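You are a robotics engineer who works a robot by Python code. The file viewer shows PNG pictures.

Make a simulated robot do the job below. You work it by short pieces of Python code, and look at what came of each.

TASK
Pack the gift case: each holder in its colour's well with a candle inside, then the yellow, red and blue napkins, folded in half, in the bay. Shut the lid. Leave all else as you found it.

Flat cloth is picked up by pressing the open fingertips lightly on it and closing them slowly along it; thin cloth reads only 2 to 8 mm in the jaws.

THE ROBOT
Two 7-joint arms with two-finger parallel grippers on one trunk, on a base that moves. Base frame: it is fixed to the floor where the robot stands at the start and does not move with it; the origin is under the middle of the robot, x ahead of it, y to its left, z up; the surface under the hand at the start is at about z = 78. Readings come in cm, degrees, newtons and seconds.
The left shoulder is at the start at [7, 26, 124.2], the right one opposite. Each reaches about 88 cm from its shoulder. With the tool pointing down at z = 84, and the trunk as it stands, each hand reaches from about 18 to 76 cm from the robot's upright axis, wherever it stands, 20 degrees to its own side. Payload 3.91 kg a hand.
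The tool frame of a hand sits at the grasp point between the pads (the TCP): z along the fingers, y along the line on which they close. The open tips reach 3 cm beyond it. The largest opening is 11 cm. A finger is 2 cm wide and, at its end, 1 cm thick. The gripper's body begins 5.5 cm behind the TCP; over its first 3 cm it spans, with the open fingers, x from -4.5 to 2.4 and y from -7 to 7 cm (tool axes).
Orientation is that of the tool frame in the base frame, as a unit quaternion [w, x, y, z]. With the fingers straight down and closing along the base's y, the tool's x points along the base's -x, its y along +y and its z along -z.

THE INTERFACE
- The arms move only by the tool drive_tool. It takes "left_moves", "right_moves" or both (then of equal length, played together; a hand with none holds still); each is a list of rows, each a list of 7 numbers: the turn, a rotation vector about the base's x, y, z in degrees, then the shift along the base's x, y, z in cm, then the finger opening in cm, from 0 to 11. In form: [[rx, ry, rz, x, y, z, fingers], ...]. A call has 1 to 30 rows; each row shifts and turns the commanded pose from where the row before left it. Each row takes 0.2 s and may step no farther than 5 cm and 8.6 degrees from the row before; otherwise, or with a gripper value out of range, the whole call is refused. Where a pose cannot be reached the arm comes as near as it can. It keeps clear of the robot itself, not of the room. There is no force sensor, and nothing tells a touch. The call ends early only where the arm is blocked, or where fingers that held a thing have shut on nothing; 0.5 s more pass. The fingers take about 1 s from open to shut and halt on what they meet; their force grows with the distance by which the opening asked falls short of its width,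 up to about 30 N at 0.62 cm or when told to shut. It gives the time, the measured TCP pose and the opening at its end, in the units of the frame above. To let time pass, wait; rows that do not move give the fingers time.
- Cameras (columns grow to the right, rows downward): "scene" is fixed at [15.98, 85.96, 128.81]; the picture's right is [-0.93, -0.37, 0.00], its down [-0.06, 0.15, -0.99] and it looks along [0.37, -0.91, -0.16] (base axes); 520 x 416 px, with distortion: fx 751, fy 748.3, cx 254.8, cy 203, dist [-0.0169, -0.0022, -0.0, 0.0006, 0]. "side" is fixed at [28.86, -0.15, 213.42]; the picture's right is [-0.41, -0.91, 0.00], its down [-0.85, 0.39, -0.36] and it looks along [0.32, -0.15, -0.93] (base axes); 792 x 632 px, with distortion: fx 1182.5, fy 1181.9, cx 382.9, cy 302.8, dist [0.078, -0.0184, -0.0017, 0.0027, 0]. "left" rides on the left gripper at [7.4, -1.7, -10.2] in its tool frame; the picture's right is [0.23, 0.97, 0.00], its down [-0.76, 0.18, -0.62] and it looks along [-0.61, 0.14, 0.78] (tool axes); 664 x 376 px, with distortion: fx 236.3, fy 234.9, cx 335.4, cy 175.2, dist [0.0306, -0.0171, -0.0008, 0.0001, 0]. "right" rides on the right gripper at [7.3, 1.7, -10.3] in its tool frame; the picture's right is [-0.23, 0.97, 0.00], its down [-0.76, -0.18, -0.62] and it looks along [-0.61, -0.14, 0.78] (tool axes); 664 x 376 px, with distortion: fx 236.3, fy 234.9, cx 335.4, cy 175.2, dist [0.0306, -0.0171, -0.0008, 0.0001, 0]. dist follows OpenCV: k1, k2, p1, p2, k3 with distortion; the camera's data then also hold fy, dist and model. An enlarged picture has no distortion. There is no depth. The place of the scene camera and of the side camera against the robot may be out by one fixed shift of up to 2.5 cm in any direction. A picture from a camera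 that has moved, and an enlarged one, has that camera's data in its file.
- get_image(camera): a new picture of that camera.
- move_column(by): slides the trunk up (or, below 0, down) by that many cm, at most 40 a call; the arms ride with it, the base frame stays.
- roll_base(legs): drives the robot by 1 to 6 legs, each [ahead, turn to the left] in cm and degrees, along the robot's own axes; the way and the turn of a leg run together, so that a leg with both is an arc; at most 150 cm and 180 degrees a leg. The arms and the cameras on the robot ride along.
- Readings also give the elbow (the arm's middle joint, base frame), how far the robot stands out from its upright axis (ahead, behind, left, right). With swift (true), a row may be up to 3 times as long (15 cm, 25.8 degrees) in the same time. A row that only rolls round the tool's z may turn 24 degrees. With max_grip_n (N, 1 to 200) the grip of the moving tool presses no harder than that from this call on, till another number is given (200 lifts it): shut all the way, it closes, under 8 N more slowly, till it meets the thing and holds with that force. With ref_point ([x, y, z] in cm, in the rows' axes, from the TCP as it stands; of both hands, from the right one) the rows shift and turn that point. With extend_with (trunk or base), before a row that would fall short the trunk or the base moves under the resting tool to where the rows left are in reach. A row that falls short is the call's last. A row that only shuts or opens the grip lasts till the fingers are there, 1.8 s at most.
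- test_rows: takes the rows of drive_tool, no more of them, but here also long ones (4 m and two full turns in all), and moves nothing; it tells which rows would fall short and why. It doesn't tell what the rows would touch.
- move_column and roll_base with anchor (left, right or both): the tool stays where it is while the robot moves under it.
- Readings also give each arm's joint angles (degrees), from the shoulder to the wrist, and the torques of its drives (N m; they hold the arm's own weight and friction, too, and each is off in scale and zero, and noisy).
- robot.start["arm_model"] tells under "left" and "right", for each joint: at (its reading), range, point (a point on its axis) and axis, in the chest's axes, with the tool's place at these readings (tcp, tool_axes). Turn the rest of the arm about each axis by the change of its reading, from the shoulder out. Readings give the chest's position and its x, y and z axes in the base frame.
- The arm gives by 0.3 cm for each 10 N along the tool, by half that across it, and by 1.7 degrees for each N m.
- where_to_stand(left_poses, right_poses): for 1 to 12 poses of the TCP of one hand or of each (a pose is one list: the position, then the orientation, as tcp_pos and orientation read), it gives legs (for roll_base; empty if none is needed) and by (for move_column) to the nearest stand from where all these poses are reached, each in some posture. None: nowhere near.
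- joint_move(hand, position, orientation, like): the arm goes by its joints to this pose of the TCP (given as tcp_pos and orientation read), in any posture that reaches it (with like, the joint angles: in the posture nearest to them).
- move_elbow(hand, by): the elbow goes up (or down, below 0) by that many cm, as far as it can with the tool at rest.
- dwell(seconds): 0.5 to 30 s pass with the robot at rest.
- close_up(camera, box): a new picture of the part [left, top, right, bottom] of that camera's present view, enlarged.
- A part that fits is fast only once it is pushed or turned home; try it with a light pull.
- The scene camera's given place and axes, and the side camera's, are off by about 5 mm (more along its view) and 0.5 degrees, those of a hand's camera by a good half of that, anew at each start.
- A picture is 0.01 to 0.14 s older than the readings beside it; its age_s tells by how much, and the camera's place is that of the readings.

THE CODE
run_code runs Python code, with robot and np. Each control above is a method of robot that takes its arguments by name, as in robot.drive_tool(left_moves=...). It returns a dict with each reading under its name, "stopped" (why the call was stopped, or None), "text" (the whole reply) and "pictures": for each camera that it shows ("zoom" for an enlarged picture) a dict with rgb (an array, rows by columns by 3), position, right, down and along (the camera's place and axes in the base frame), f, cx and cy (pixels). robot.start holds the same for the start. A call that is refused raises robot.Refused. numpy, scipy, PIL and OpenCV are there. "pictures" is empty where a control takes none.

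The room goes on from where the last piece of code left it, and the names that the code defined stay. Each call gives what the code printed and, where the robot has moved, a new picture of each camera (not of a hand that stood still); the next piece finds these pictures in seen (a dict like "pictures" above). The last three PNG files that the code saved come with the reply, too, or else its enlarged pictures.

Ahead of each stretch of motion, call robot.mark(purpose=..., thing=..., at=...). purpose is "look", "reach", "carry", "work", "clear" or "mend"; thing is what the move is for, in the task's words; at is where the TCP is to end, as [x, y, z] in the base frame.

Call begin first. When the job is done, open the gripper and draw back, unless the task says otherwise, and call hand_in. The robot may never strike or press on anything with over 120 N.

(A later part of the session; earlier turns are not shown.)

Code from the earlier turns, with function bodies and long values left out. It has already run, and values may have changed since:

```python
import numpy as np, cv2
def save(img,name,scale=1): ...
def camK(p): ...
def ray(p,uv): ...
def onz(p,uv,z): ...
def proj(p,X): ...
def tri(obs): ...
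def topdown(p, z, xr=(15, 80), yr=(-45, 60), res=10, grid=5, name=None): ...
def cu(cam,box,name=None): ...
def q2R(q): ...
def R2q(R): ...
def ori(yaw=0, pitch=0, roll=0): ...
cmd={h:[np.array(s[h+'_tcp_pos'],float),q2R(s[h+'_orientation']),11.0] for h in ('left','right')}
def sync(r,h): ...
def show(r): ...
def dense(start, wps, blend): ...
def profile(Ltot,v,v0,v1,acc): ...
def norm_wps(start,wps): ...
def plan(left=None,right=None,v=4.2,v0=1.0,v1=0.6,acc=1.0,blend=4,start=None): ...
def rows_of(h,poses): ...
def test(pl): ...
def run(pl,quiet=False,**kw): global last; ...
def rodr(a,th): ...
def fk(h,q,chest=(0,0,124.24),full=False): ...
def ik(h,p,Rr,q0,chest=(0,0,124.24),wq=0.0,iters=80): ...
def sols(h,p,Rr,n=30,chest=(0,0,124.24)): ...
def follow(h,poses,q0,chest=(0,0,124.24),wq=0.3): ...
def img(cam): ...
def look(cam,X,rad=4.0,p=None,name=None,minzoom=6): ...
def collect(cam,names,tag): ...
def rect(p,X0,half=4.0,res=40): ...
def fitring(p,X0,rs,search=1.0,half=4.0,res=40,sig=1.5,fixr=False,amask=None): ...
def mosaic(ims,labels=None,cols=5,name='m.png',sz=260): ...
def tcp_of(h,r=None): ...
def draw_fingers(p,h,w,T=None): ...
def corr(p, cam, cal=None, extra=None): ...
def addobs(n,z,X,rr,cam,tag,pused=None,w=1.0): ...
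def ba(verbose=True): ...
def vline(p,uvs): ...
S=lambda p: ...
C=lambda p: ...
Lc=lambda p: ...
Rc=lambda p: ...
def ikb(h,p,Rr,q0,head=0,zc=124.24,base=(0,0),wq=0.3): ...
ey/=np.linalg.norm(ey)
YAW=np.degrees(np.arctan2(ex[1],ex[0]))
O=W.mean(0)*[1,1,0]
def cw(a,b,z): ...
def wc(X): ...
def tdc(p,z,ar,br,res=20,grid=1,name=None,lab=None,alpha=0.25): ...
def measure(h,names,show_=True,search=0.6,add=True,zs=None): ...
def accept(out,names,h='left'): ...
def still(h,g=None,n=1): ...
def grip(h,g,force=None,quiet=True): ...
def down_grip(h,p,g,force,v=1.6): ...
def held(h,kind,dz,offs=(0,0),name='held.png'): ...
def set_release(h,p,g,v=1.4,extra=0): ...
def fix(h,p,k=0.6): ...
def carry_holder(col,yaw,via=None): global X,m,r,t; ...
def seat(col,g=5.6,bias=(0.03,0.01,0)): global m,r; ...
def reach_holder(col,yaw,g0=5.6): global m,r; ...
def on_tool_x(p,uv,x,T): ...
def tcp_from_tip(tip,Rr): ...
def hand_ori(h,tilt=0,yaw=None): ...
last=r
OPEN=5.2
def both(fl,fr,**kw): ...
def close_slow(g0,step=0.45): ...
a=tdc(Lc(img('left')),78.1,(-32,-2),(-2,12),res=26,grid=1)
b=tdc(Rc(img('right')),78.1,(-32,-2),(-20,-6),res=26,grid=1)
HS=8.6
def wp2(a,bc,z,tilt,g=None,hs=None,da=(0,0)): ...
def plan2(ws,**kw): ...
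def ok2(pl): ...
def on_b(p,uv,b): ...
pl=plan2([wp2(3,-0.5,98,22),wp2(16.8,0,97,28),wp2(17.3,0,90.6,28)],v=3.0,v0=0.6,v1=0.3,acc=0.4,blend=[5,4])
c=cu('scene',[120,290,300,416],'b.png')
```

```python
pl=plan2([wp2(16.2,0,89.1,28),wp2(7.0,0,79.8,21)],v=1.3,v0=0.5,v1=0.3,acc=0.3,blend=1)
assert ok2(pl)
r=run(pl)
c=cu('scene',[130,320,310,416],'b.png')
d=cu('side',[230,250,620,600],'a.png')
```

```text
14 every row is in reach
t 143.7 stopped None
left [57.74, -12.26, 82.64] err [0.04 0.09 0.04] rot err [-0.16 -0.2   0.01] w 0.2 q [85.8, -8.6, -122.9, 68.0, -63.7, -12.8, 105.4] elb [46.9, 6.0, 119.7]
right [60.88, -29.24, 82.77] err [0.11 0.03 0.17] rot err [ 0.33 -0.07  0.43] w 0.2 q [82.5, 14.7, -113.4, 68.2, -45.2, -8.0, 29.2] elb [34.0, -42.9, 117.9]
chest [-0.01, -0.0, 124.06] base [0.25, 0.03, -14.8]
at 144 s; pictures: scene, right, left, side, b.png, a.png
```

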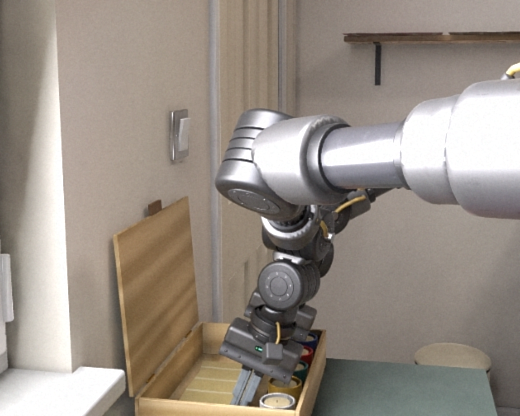

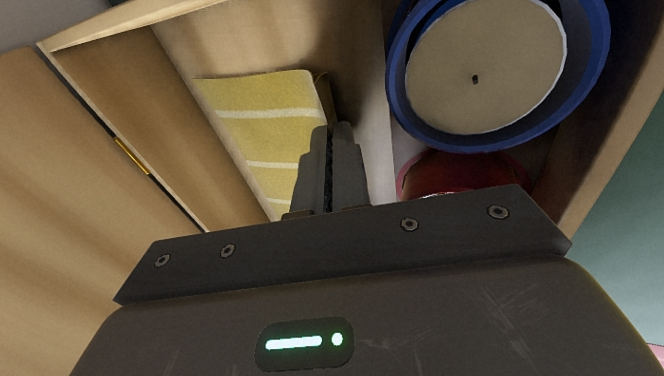

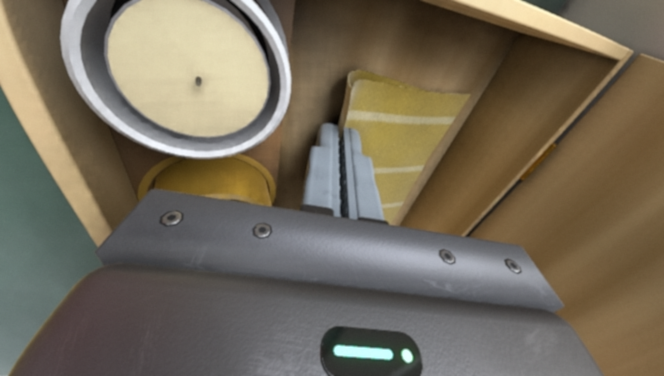

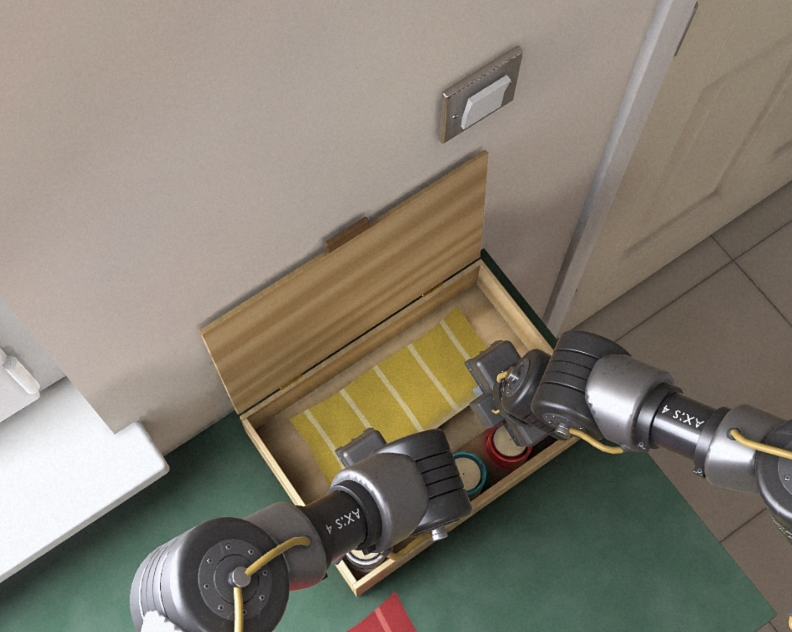

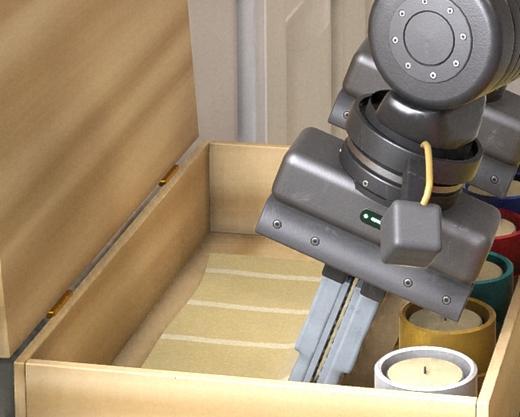

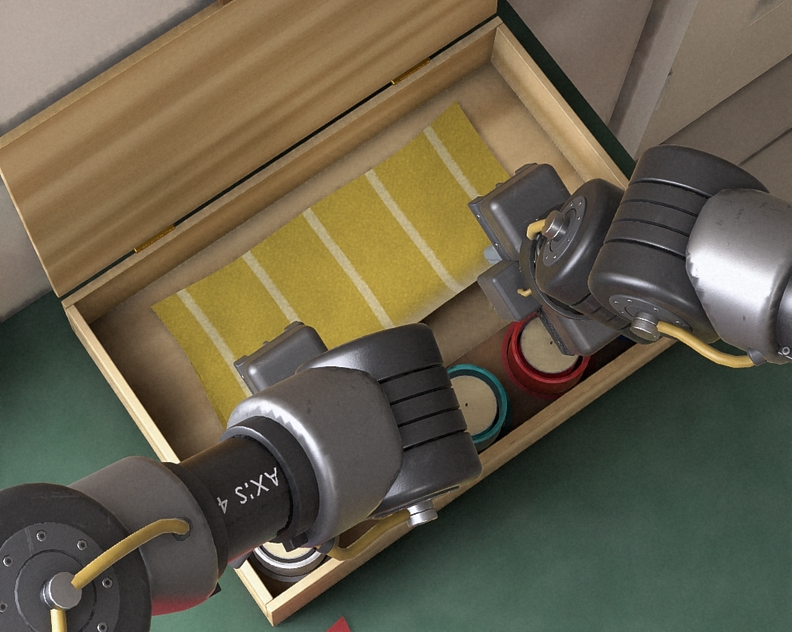

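```python
print('rail corner',on_b(C(c),[(461,320)],11.0))
robot.mark(purpose='clear',thing='yellow napkin',at=cw(3.5,0,90).tolist())
grip(['left','right'],1.6)
pl=plan2([wp2(5.9,0,82.6,21),wp2(4.6,0,87.5,18)],v=1.8,v0=0.5,v1=0.8,acc=0.4,blend=1)
r=run(pl)
c=cu('scene',[130,320,310,416],'b.png')
d=cu('side',[230,250,620,600],'a.png')
```

```text
rail corner [[-1.35 11.   85.81]]
width [1.6, 1.6] None
t 146.4 stopped None
left [55.53, -12.69, 90.38] err [0.04 0.06 0.03] rot err [-0.15  0.01 -0.02] w 1.6 q [93.7, -6.1, -115.1, 78.3, -71.8, -8.3, 110.5] elb [47.8, 7.3, 125.1]
right [58.67, -29.64, 90.37] err [0.12 0.03 0.02] rot err [ 0.14 -0.12  0.34] w 1.6 q [91.2, 18.2, -111.3, 79.4, -55.1, -5.9, 36.4] elb [33.5, -45.1, 123.7]
chest [0.04, -0.0, 124.01] base [0.25, 0.03, -14.8]
at 146 s; pictures: scene, right, left, side, b.png, a.png
```

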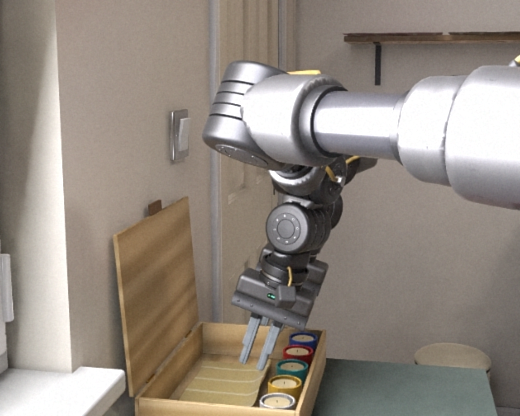

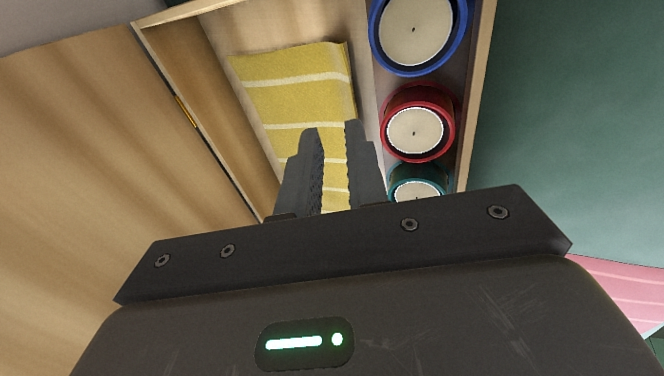

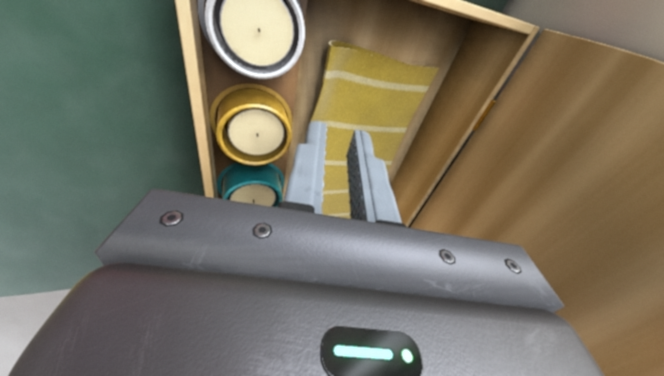

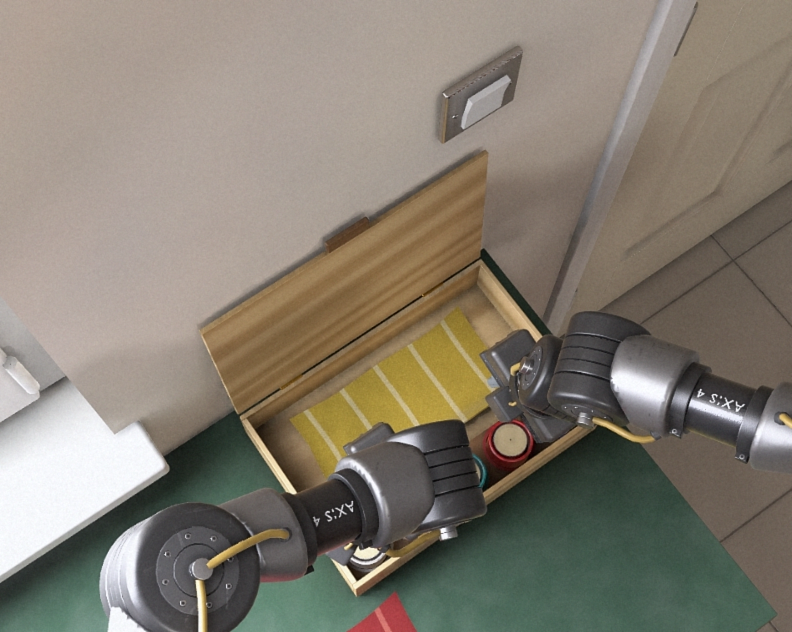

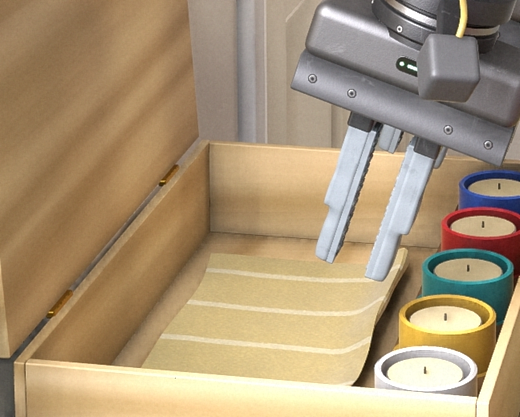

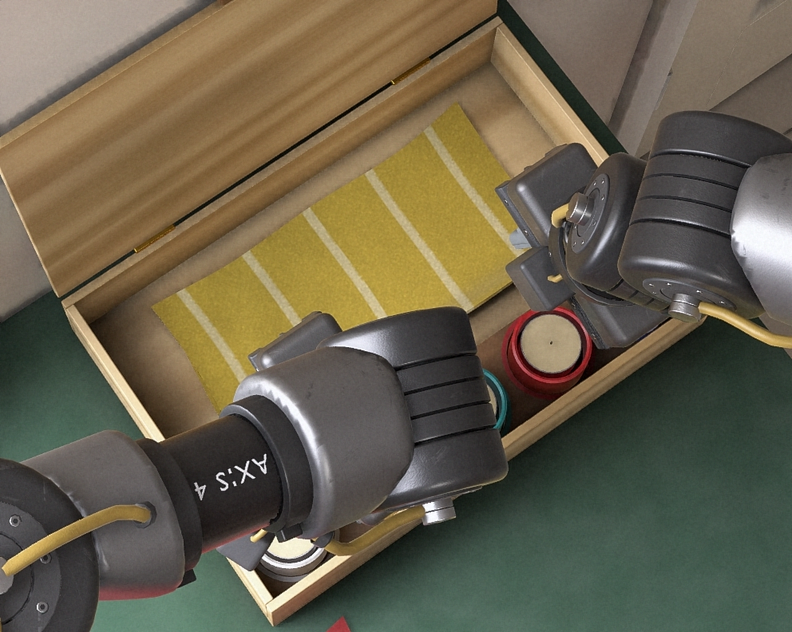

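```python
a=cu('left',[300,20,460,111]);b=cu('right',[215,20,375,111]);save(np.hstack([a['rgb'],b['rgb']]),'c.png')
pl=plan2([wp2(-4,8,88.5,10),wp2(-17.7,26.5,86,0,OPEN)],v=3.6,v0=0.8,v1=0.6,acc=0.7,blend=6)
assert ok2(pl)
robot.mark(purpose='reach',thing='red napkin',at=cw(-17.7,26.5,81).tolist())
r=run(pl)
a=tdc(Lc(img('left')),78.08,(-33,-2),(26,43),res=26,grid=1);b=tdc(Rc(img('right')),78.08,(-33,-2),(10,27),res=26,grid=1)
save(np.hstack([a,b]),'a.png')
d=S(cu('side',[220,230,620,610]));tdc(d,78.9,(-4,22),(-19,19),res=26,grid=2,name='b.png')
```

```text
13 left hand would fall short: row 12, 13 (row 12: joint 3, 4 at its end (1 is at the shoulder); short by 1.3 cm and 0.0 degrees; the last pose is in reach with the trunk moved by 5.0 cm; with extend_with the robot looks for a place from which the rows are in reach)
Traceback (most recent call last):
  File "code51", line 4, in <module>
    assert ok2(pl)
           ~~~^^^^
AssertionError
at 146 s; pictures: scene, side, c.png
```

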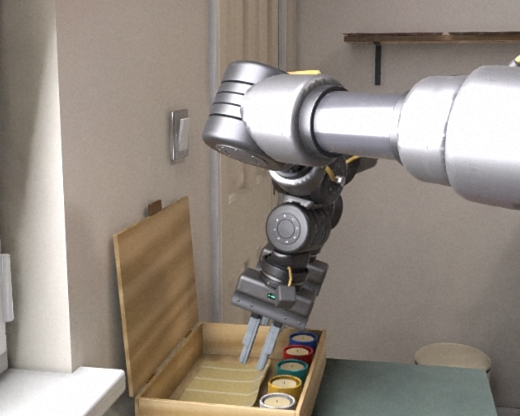

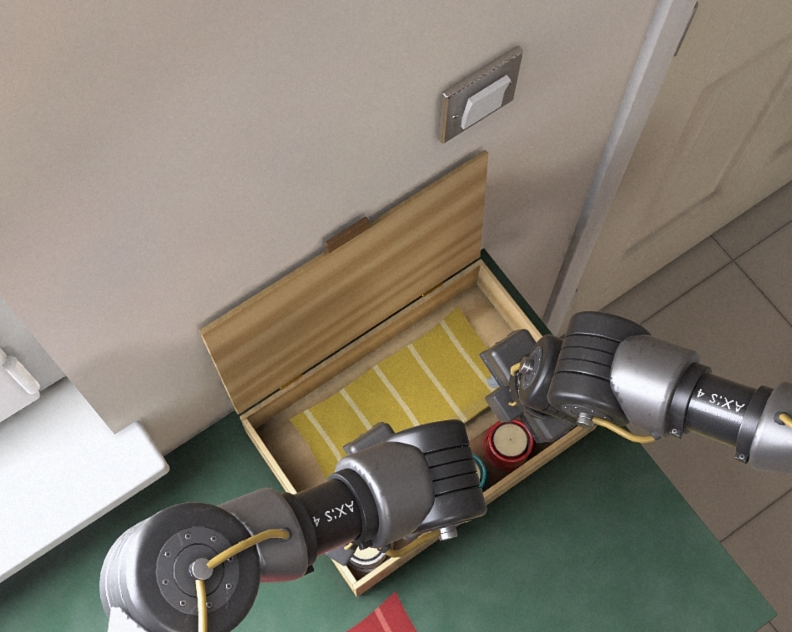

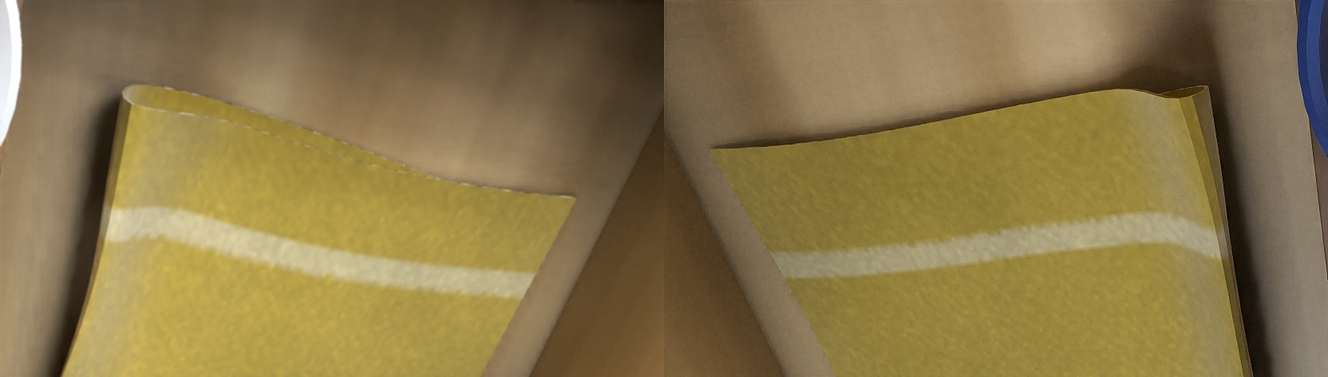

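```python
head=last['robot x, y, heading'][2]
for zc in (124.1,129,131,133):
    print('trunk',zc)
    for nm,a,b,z,tl in [('redhover',-17.7,26.5,85,0),('red',-17.7,26.5,78,0),('redlift',-17,25.5,90,0),('redlift2',-10,18,97,8),('bay0',17.3,0,90.6,28),('bay0hi',16.8,0,97,28),('bay1',7,0,80.5,21)]:
        o=[]
        for h,sg in(('left',1),('right',-1)):
            Rr=hand_ori(h,tl);q,e,el=ikb(h,tcp_from_tip(cw(a,b+sg*8.6,z),Rr),Rr,[88,10,-115,90,-65,0,80],head,zc)
            o.append(f'{q.round(0)} e={e:.2f}')
        print(' ',nm,*o)
```

```text
trunk 124.1
  redhover [ 102.   -1. -143.  144.  -44.  -29.  151.] e=0.82 [  92.   -9. -114.  114.  -67.   -8.   96.] e=0.00
  red [  78.   13. -127.  136.  -69.  -36.  146.] e=0.00 [  80.   -8. -116.  106.  -69.  -16.   88.] e=0.00
  redlift [ 121.  -11. -147.  144.  -18.  -19.  145.] e=5.79 [ 100.   -7. -112.  118.  -65.   -1.   98.] e=0.00
  redlift2 [ 115.    8. -116.  138.  -64.   -2.  150.] e=0.00 [ 109.    5. -111.  117.  -64.    1.   85.] e=0.00
  bay0 [  89.   -3. -106.   57.  -74.  -20.   86.] e=0.00 [ 82.   6. -88.  44. -57. -11.   8.] e=0.00
  bay0hi [ 100.   -4. -113.   64.  -74.   -9.   93.] e=0.00 [ 90.   8. -93.  51. -61.  -6.  17.] e=0.00
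  bay1 [  79.   -5. -107.   65.  -74.  -24.   97.] e=0.00 [ 73.  17. -90.  66. -58. -20.  16.] e=0.00
trunk 129
  redhover [  83.   11. -128.  140.  -68.  -34.  150.] e=0.00 [  83.   -8. -115.  109.  -69.  -14.   90.] e=0.00
  red [  68.   18. -122.  128.  -71.  -40.  134.] e=0.00 [  71.   -6. -115.   98.  -70.  -22.   79.] e=0.00
  redlift [ 100.    2. -138.  144.  -49.  -29.  152.] e=0.15 [  92.   -7. -114.  114.  -67.   -8.   94.] e=0.00
  redlift2 [ 107.    6. -119.  136.  -66.  -10.  149.] e=0.00 [ 102.    4. -112.  114.  -65.   -5.   83.] e=0.00
  bay0 [ 80.  -3. -95.  50. -73. -32.  76.] e=0.00 [ 77.   4. -85.  38. -53. -13.   1.] e=0.00
  bay0hi [  92.   -4. -109.   60.  -74.  -17.   90.] e=0.00 [ 84.   8. -90.  48. -58. -11.  12.] e=0.00
  bay1 [ 68.  -5. -94.  55. -73. -38.  82.] e=0.00 [ 66.  15. -85.  58. -54. -22.   7.] e=0.00
trunk 131
  redhover [  78.   13. -127.  137.  -69.  -36.  146.] e=0.00 [  80.   -8. -116.  106.  -69.  -16.   88.] e=0.00
  red [  64.   20. -120.  124.  -71.  -42.  129.] e=0.00 [  67.   -5. -114.   95.  -70.  -24.   75.] e=0.00
  redlift [  89.    9. -127.  142.  -66.  -29.  152.] e=0.00 [  89.   -7. -115.  112.  -68.  -10.   92.] e=0.00
  redlift2 [ 103.    6. -120.  134.  -67.  -13.  148.] e=0.00 [  99.    4. -113.  113.  -65.   -8.   82.] e=0.00
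  bay0 [ 75.  -3. -88.  47. -72. -39.  70.] e=0.00 [ 75.   3. -85.  34. -51. -13.  -2.] e=0.00
  bay0hi [  89.   -3. -106.   58.  -74.  -20.   87.] e=0.00 [ 82.   7. -88.  46. -57. -12.   9.] e=0.00
  bay1 [ 63.  -4. -85.  52. -71. -46.  73.] e=0.00 [ 64.  14. -84.  55. -52. -23.   3.] e=0.00
trunk 133
  redhover [  74.   15. -125.  133.  -70.  -37.  142.] e=0.00 [  77.   -7. -116.  103.  -70.  -18.   85.] e=0.00
  red [  60.   22. -117.  120.  -70.  -43.  123.] e=0.00 [  64.   -5. -112.   91.  -70.  -26.   71.] e=0.00
  redlift [  85.   11. -126.  139.  -68.  -31.  149.] e=0.00 [  85.   -7. -115.  109.  -68.  -12.   89.] e=0.00
  redlift2 [ 100.    6. -121.  132.  -68.  -16.  147.] e=0.00 [  96.    4. -113.  111.  -66.  -10.   80.] e=0.00
  bay0 [ 71.  -3. -82.  45. -69. -45.  62.] e=0.00 [ 73.   1. -85.  29. -49. -11.  -4.] e=0.00
  bay0hi [  85.   -3. -103.   55.  -74.  -25.   84.] e=0.00 [ 79.   6. -87.  44. -56. -13.   6.] e=0.00
  bay1 [ 58.  -4. -78.  49. -66. -52.  63.] e=0.00 [ 62.  13. -83.  51. -49. -23.  -1.] e=0.00
at 146 s; pictures: none, as the robot has not moved
```

```python
robot.mark(purpose='reach',thing='red napkin',at=cw(-17.7,26.5,81).tolist())
r=robot.move_column(by=7);last=r
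for h in('left','right'):
    cmd[h][0]=np.array(r[h+'_tcp_pos'],float)
show(r)
pl=plan2([wp2(-17.7,26.5,89,0,OPEN),wp2(-17.7,26.5,85,0,OPEN)],v=3.6,v0=0.8,v1=0.6,acc=0.7,blend=4)
assert ok2(pl)
r=run(pl)
a=tdc(Lc(img('left')),78.08,(-33,-2),(26,43),res=26,grid=1);b=tdc(Rc(img('right')),78.08,(-33,-2),(10,27),res=26,grid=1)
save(np.hstack([a,b]),'a.png')
d=S(cu('side',[220,230,620,610]));tdc(d,78.9,(-4,22),(-19,19),res=26,grid=2,name='b.png')
```

```text
t 147.9 stopped None
left [55.56, -12.7, 97.35] err [0. 0. 0.] rot err [-0.15  0.01 -0.02] w 1.6 q [94.3, -6.3, -116.3, 78.7, -70.8, -7.6, 111.0] elb [47.7, 7.2, 132.4]
right [58.64, -29.69, 97.26] err [0. 0. 0.] rot err [ 0.14 -0.12  0.34] w 1.6 q [91.3, 18.2, -111.6, 79.6, -54.8, -5.9, 36.6] elb [33.5, -45.1, 130.7]
chest [0.07, -0.04, 131.02] base [0.25, 0.03, -14.8]
14 every row is in reach
t 151.4 stopped None
left [29.69, 9.55, 88.04] err [-0.04  0.03  0.04] rot err [-0.15 -0.18 -0.04] w 5.29 q [78.2, 12.7, -126.7, 136.8, -69.7, -36.3, 146.2] elb [50.0, 19.8, 121.6]
right [32.8, -7.39, 88.1] err [0.   0.02 0.1 ] rot err [0.4  0.12 0.03] w 5.29 q [80.2, -7.5, -115.9, 106.1, -68.4, -16.0, 87.6] elb [37.3, -28.8, 123.5]
chest [0.03, -0.02, 131.11] base [0.25, 0.03, -14.8]
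at 151 s; pictures: scene, right, left, side, a.png, b.png
```

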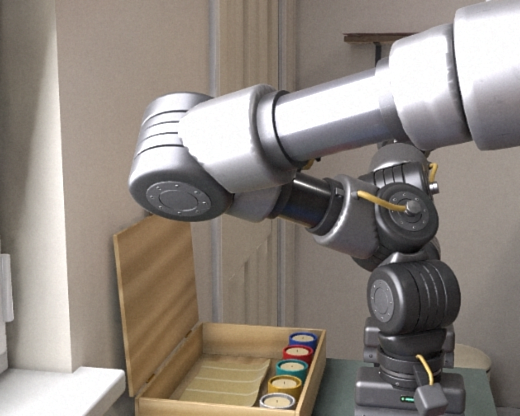

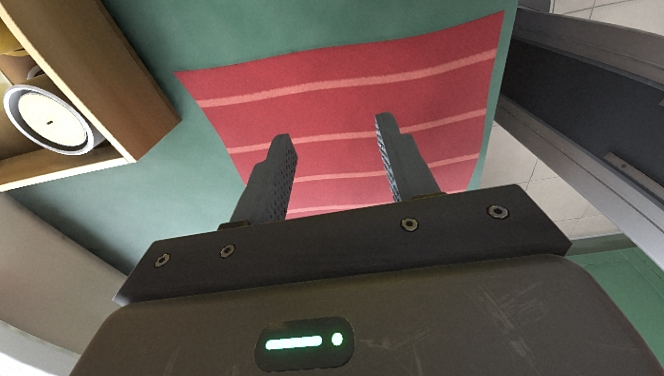

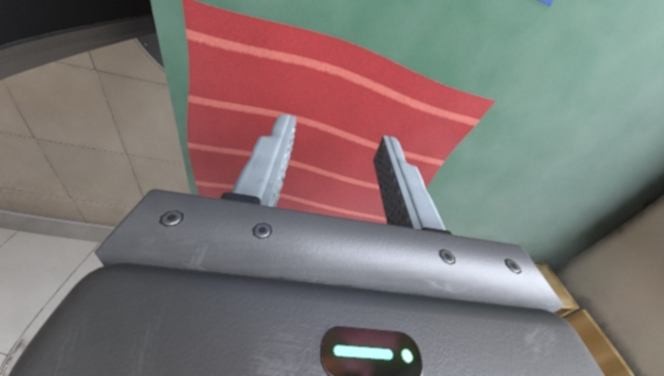

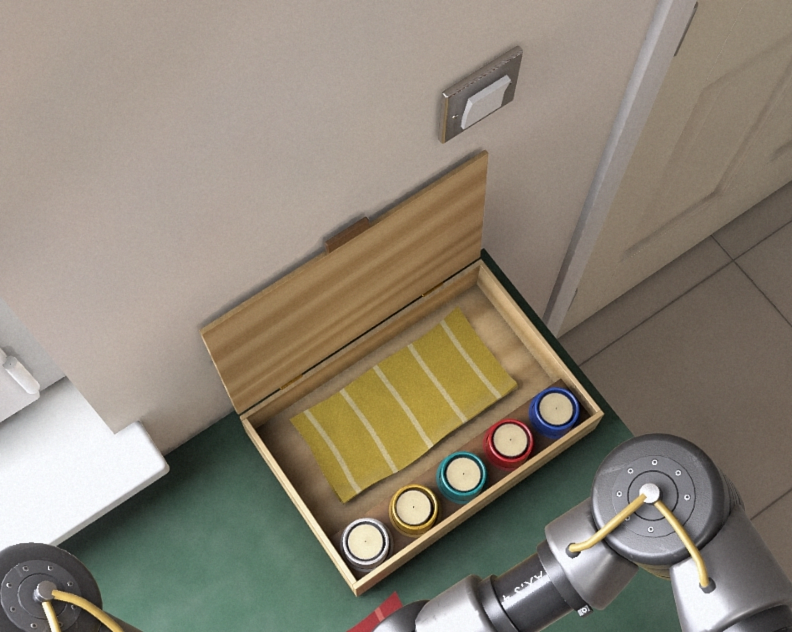

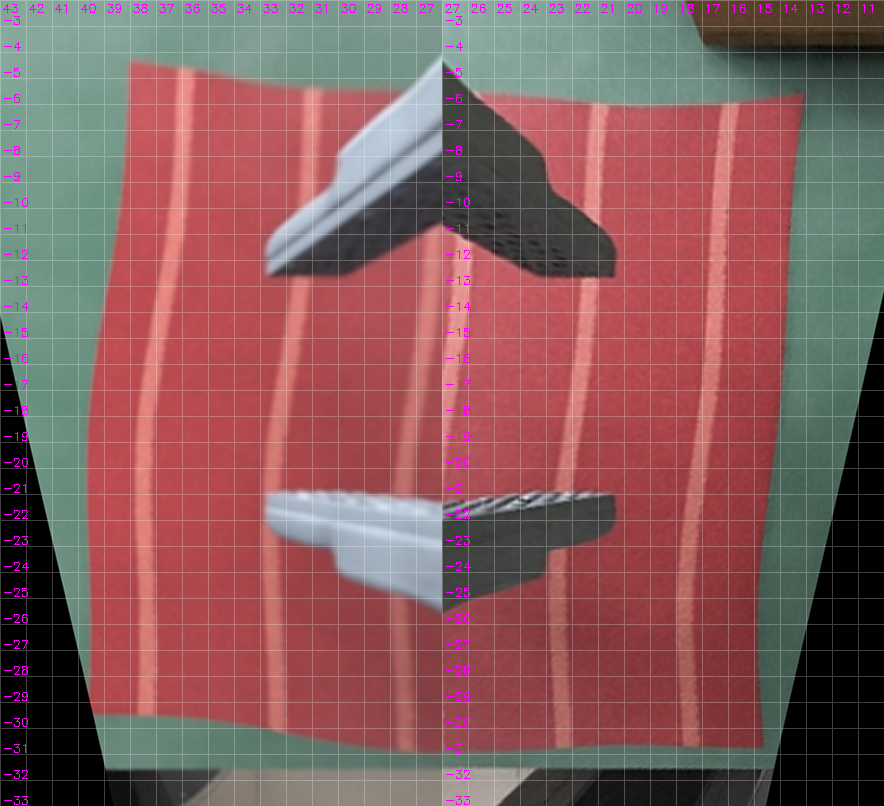

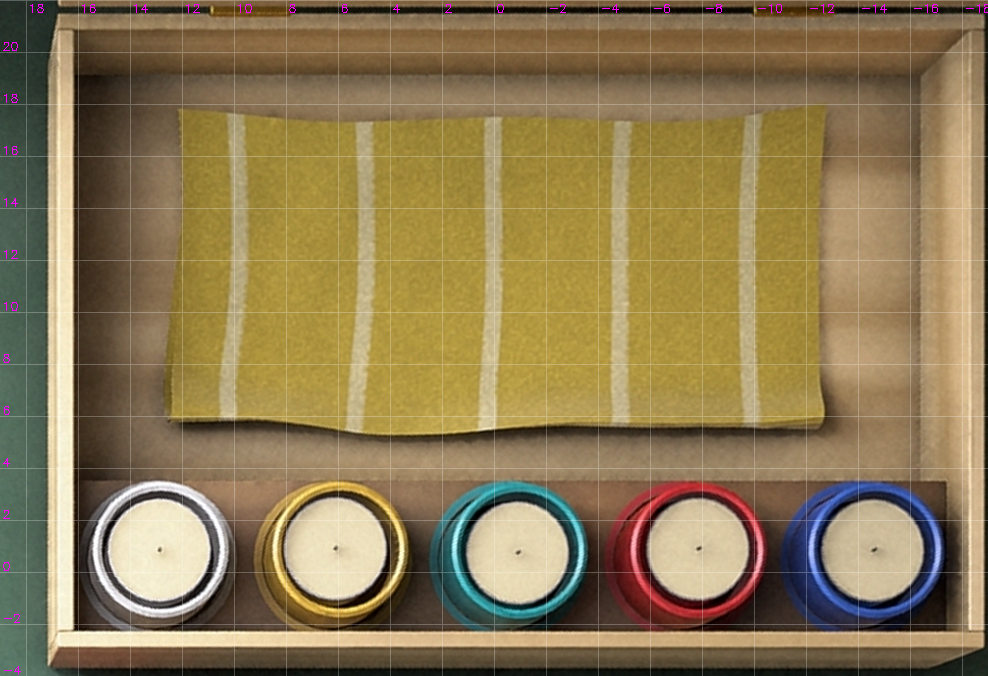

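```python
def pinch(pl_ab,pr_ab,zc=80.84):
    global HS,r
    d=np.array(pl_ab)-np.array(pr_ab);HS=np.linalg.norm(d)/2;yw=YAW-np.degrees(np.arctan2(d[0],d[1]))
    gl=cw(*pl_ab,zc);gr=cw(*pr_ab,zc)
    pl=both([(gl+[0,0,1.5],hand_ori('left',0,yw),OPEN),(gl,None,None)],[(gr+[0,0,1.5],hand_ori('right',0,yw),OPEN),(gr,None,None)],v=2.0,v0=0.6,v1=0.15,acc=0.3,blend=0)
    assert ok2(pl)
    r=run(pl)
    for h in('left','right'): assert 0.12<r[h+'_tcp_pos'][2]-zc<0.6
    return yw
yw=pinch((-17.2,35.7),(-18.35,18.3))
robot.mark(purpose='work',thing='red napkin',at=cw(-17.8,27,81).tolist())
r=close_slow(OPEN)
a=tdc(Lc(img('left')),78.08,(-33,-2),(26,43),res=26,grid=1);b=tdc(Rc(img('right')),78.08,(-33,-2),(10,27),res=26,grid=1)
save(np.hstack([a,b]),'a.png')
```

```text
8 every row is in reach
t 154.1 stopped None
left [30.09, 10.17, 81.12] err [-0.02 -0.03  0.28] rot err [ 0.09 -0.08 -0.17] w 5.12 q [67.1, 19.1, -124.8, 124.1, -65.4, -41.1, 123.8] elb [47.9, 24.6, 115.3]
right [32.09, -7.01, 81.14] err [0.   0.12 0.3 ] rot err [0.16 0.01 0.16] w 5.1 q [71.6, -8.2, -120.7, 96.5, -63.8, -21.2, 83.3] elb [35.7, -28.0, 117.9]
chest [-0.02, 0.0, 131.17] base [0.25, 0.02, -14.8]
t 162.8 stopped None
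left [30.03, 10.14, 81.12] err [-0.08 -0.06  0.28] rot err [ 0.01 -0.16 -0.33] w 0.67 q [67.0, 19.2, -124.7, 124.2, -65.4, -41.3, 123.6] elb [47.9, 24.7, 115.3]
right [32.04, -7.05, 81.14] err [-0.05  0.08  0.3 ] rot err [ 0.17 -0.15  0.16] w 0.2 q [71.5, -8.2, -120.7, 96.6, -64.1, -21.5, 83.5] elb [35.7, -28.0, 117.9]
chest [-0.05, 0.01, 131.16] base [0.25, 0.03, -14.8]
at 163 s; pictures: scene, right, left, side, a.png
```

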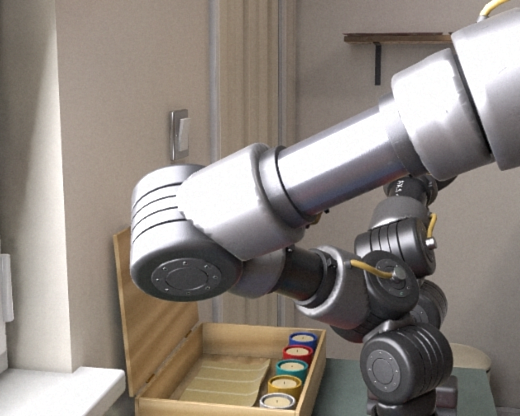

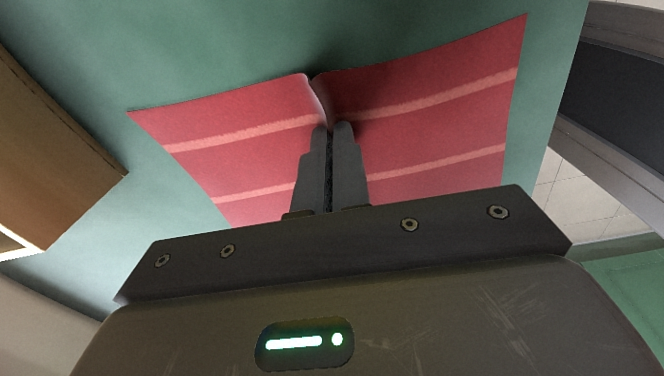

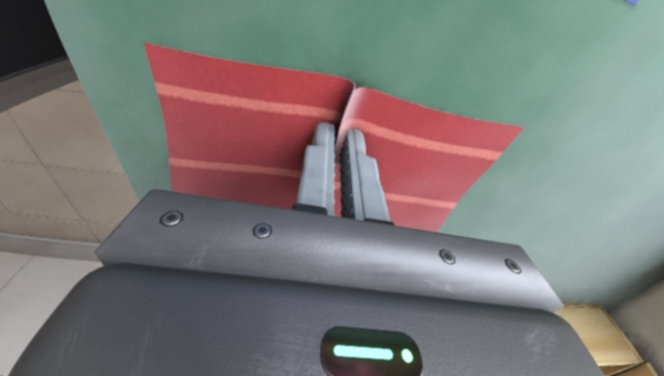

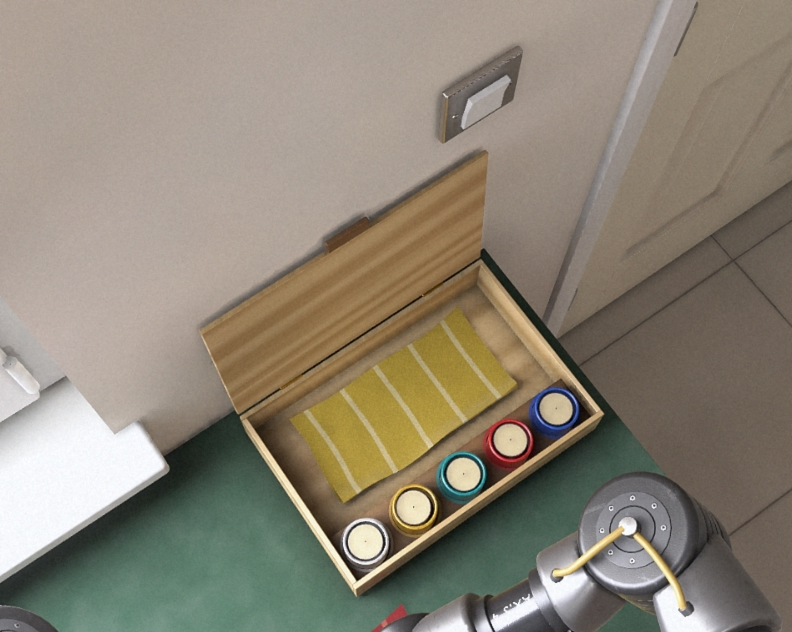

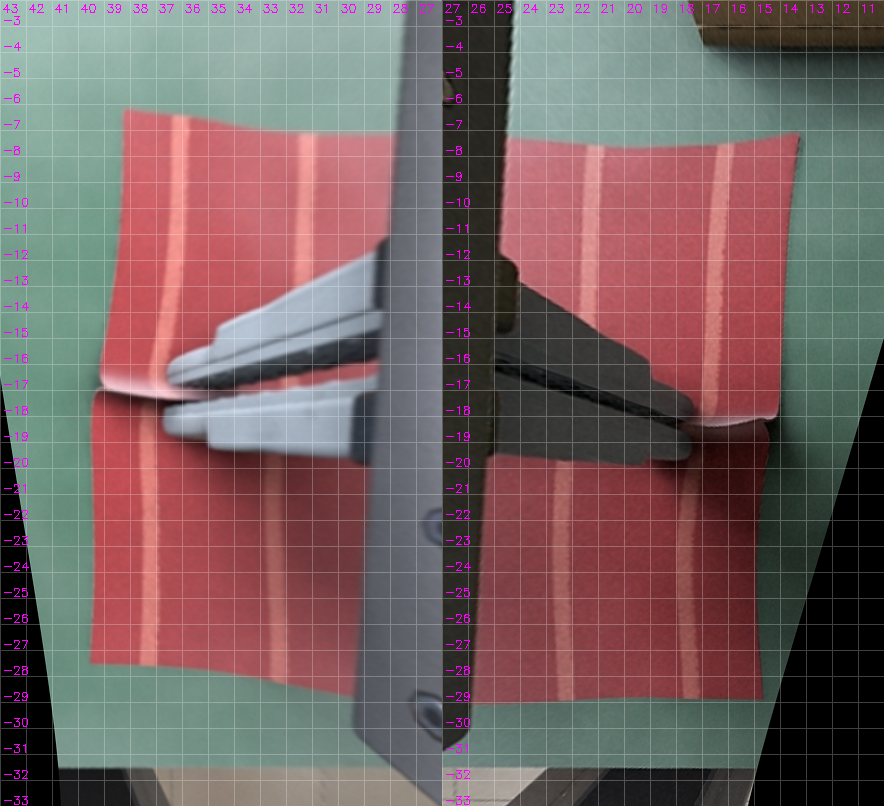

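```python
print(r['text'])
a=cu('left',[280,70,410,220]);b=cu('right',[265,60,395,210]);save(np.hstack([a['rgb'],b['rgb']]),'a.png')
a=cu('left',[290,105,400,167],'b.png')
```

```text
time: 162.8
left_tcp_pos: [30.03, 10.14, 81.12]
left_orientation: [0.001, 0.668, 0.744, 0.001]
left_gripper_width: 0.67
left_joint angles: [67.0, 19.2, -124.7, 124.2, -65.4, -41.3, 123.6]
left_joint torques: [13.31, 0.85, 1.77, 2.03, 0.27, -0.25, 0.05]
left_elbow: [47.9, 24.7, 115.3]
right_tcp_pos: [32.04, -7.05, 81.14]
right_orientation: [-0.002, 0.747, -0.665, 0.0]
right_gripper_width: 0.2
right_joint angles: [71.5, -8.2, -120.7, 96.6, -64.1, -21.5, 83.5]
right_joint torques: [15.42, -3.38, 6.85, 2.76, -0.2, 0.0, -0.01]
right_elbow: [35.7, -28.0, 117.9]
left joints allow a turn about the tool's z of: [290.0, -50.0]
right joints allow a turn about the tool's z of: [90.0, -270.0]
trunk travel left (down, up): [-82.1, 11.9]
robot x, y, heading: [0.25, 0.03, -14.8]
stands out: [49.0, 28.0, 44.0, 32.0]
chest position: [-0.05, 0.01, 131.16]
chest axes: [[0.967, -0.2549, 0.0005], [0.2549, 0.967, 0.0], [-0.0005, 0.0001, 1.0]]
at 163 s; pictures: a.png, b.png
```

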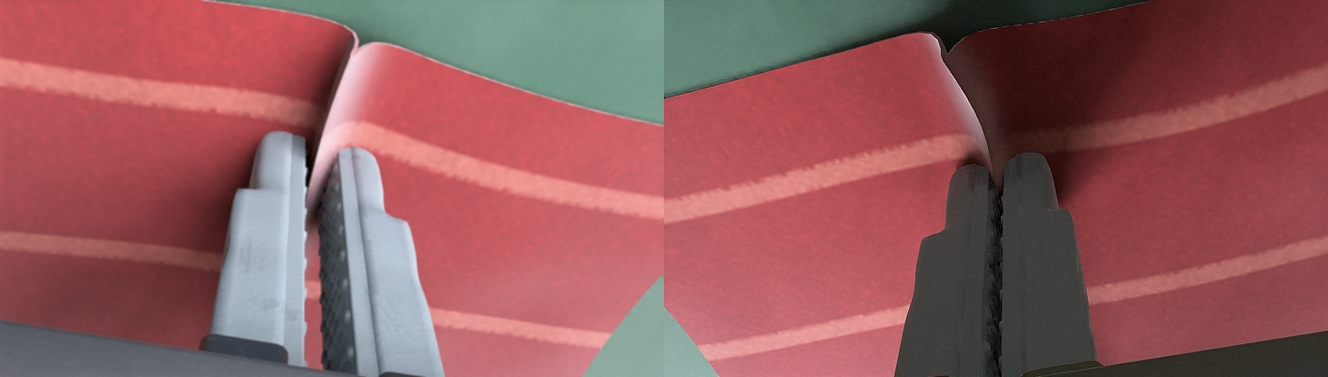

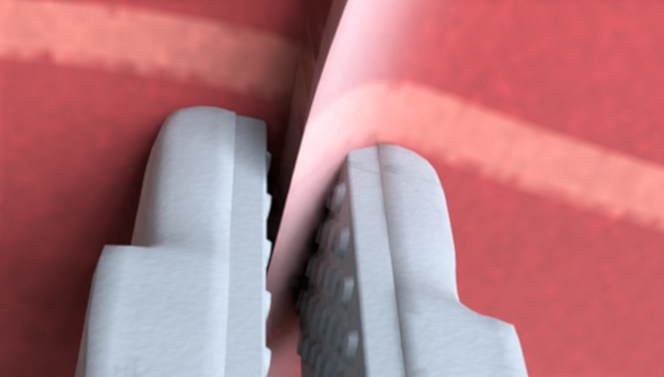

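```python
robot.mark(purpose='carry',thing='red napkin',at=cw(7,0.2,83.5).tolist())
pl=both([(cmd['left'][0]+[0,0,3.5],None,None)],[(cmd['right'][0]+[0,0,3.5],None,None)],v=1.0,v0=0.3,v1=0.6,acc=0.3)
r=run(pl)
a=cu('left',[250,40,440,220]);b=cu('right',[235,30,425,210]);save(np.hstack([a['rgb'],b['rgb']]),'a.png')
```

```text
t 164.3 stopped None
left [30.08, 10.24, 84.39] err [-0.03  0.04  0.05] rot err [-0.08 -0.09 -0.17] w 0.2 q [71.2, 17.9, -124.3, 130.4, -69.7, -39.3, 132.1] elb [48.9, 23.5, 117.6]
right [32.02, -7.08, 84.54] err [-0.07  0.05  0.2 ] rot err [ 0.01 -0.16  0.16] w 0.2 q [75.6, -8.3, -118.6, 102.1, -66.9, -19.4, 88.6] elb [36.6, -28.1, 120.5]
chest [0.02, 0.0, 131.11] base [0.25, 0.03, -14.8]
at 164 s; pictures: scene, right, left, side, a.png
```

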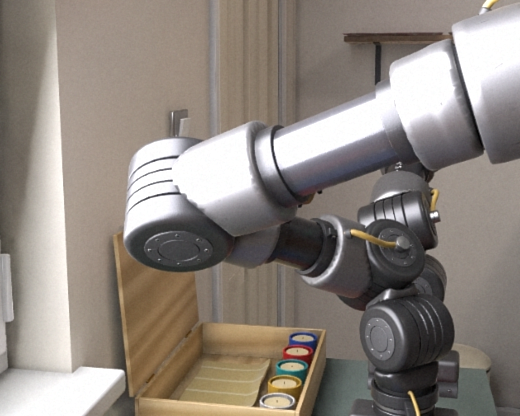

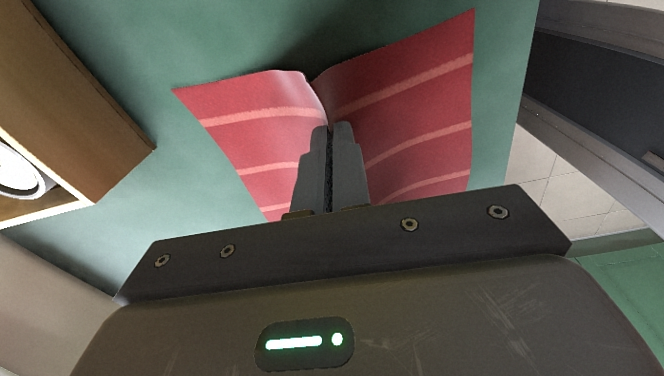

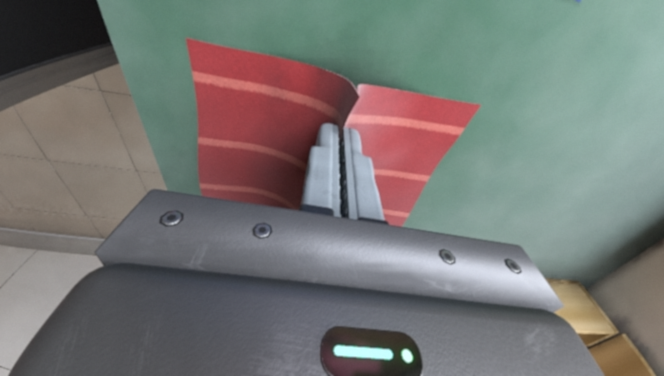

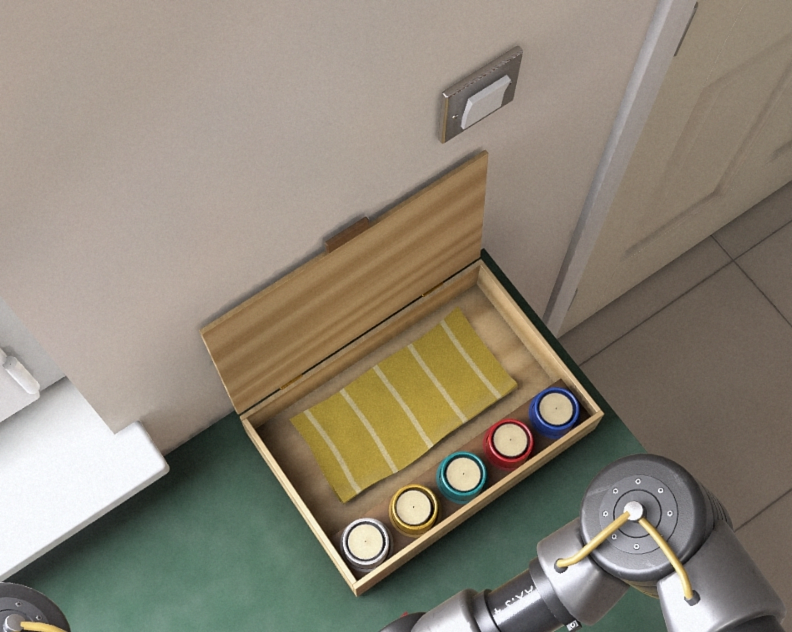

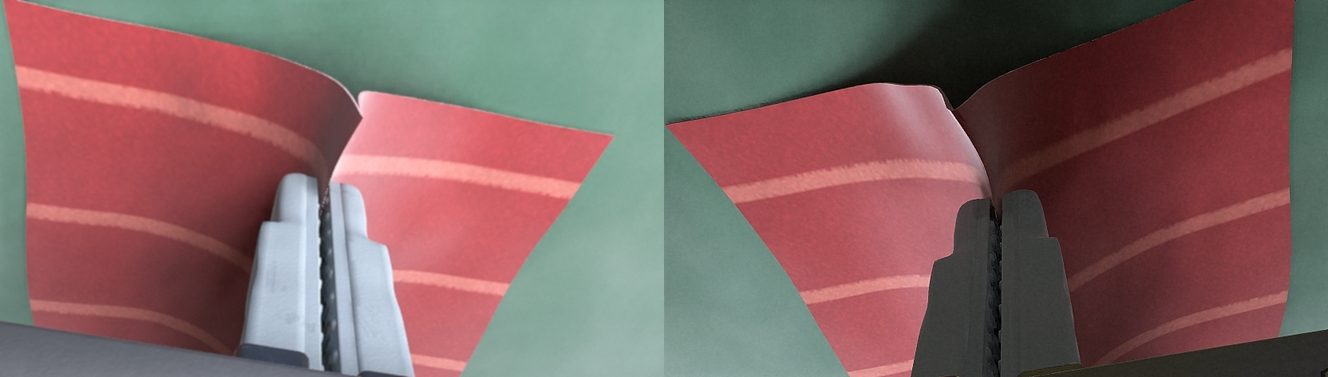

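```python
pl=plan2([wp2(-17.2,26,89.5,0,da=(0.4,-0.4)),wp2(-9,16,98,10),wp2(6,2,98.3,22),wp2(16.8,0.2,97.3,28),wp2(17.3,0.2,91.1,28)],v=2.8,v0=0.6,v1=0.3,acc=0.4,blend=[3,5,5,4])
assert ok2(pl) and len(pl['left'])<=30
r=run(pl)
c=cu('scene',[120,290,300,416],'b.png')
```

```text
26 every row is in reach
t 169.9 stopped None
left [67.39, -10.26, 93.81] err [-0.06 -0.01  0.06] rot err [ 0.03 -0.01  0.02] w 0.2 q [88.5, -7.4, -124.6, 55.5, -61.3, -10.6, 93.1] elb [47.4, 6.8, 128.2]
right [70.54, -27.41, 93.9] err [-0.02  0.    0.15] rot err [ 0.1  -0.18  0.45] w 0.2 q [83.9, 2.4, -116.8, 43.0, -39.9, 4.3, 24.2] elb [36.8, -35.4, 125.5]
chest [0.03, -0.04, 130.97] base [0.25, 0.03, -14.8]
at 170 s; pictures: scene, right, left, side, b.png
```

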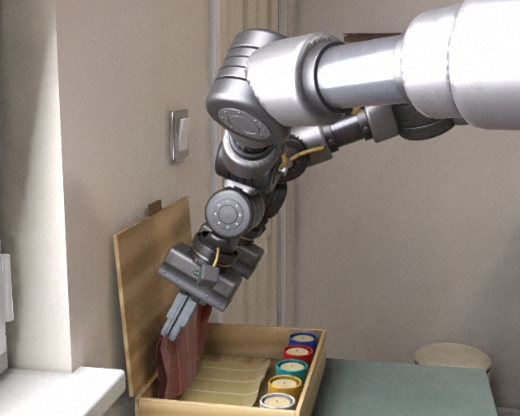

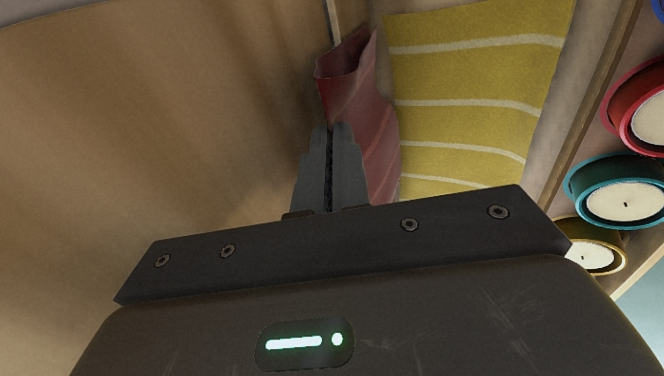

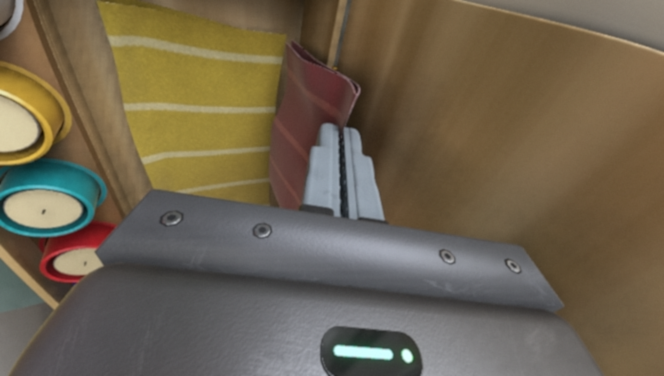

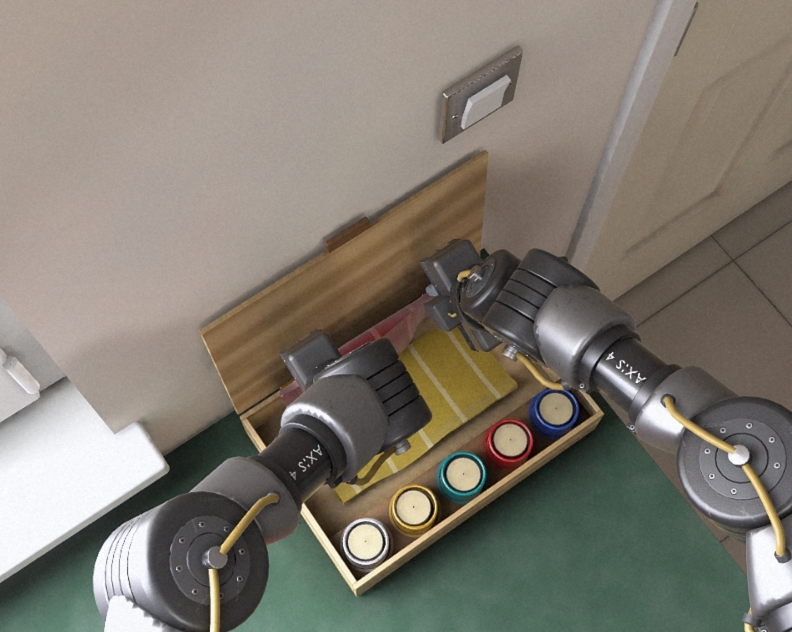

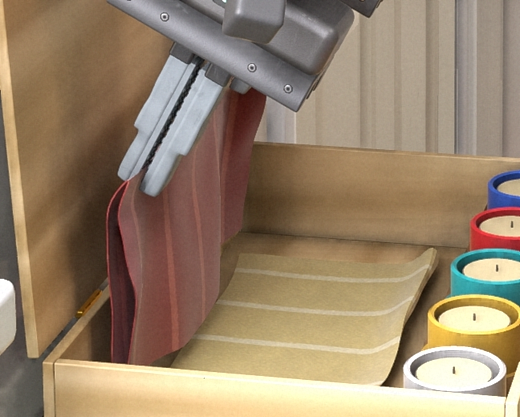

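```python
pl=plan2([wp2(16.1,0.2,89.7,28),wp2(6.8,0.2,80.3,21)],v=1.3,v0=0.5,v1=0.3,acc=0.3,blend=1)
assert ok2(pl)
r=run(pl)
c=cu('scene',[130,320,310,416],'b.png')
a=cu('left',[300,30,490,170]);b=cu('right',[180,30,370,170]);save(np.hstack([a['rgb'],b['rgb']]),'a.png')
```

```text
14 every row is in reach
t 174.1 stopped None
left [57.37, -12.02, 83.09] err [-0.08  0.05 -0.01] rot err [-0.24 -0.13 -0.01] w 0.2 q [75.7, -8.9, -120.5, 58.0, -61.0, -18.9, 96.8] elb [45.5, 6.1, 120.5]
right [60.56, -29.1, 83.19] err [0.   0.13 0.09] rot err [ 0.05 -0.1   0.21] w 0.2 q [76.6, 10.9, -119.0, 59.7, -37.6, -6.5, 27.6] elb [34.1, -40.5, 121.0]
chest [0.02, -0.01, 131.14] base [0.25, 0.03, -14.8]
at 174 s; pictures: scene, right, left, side, b.png, a.png
```

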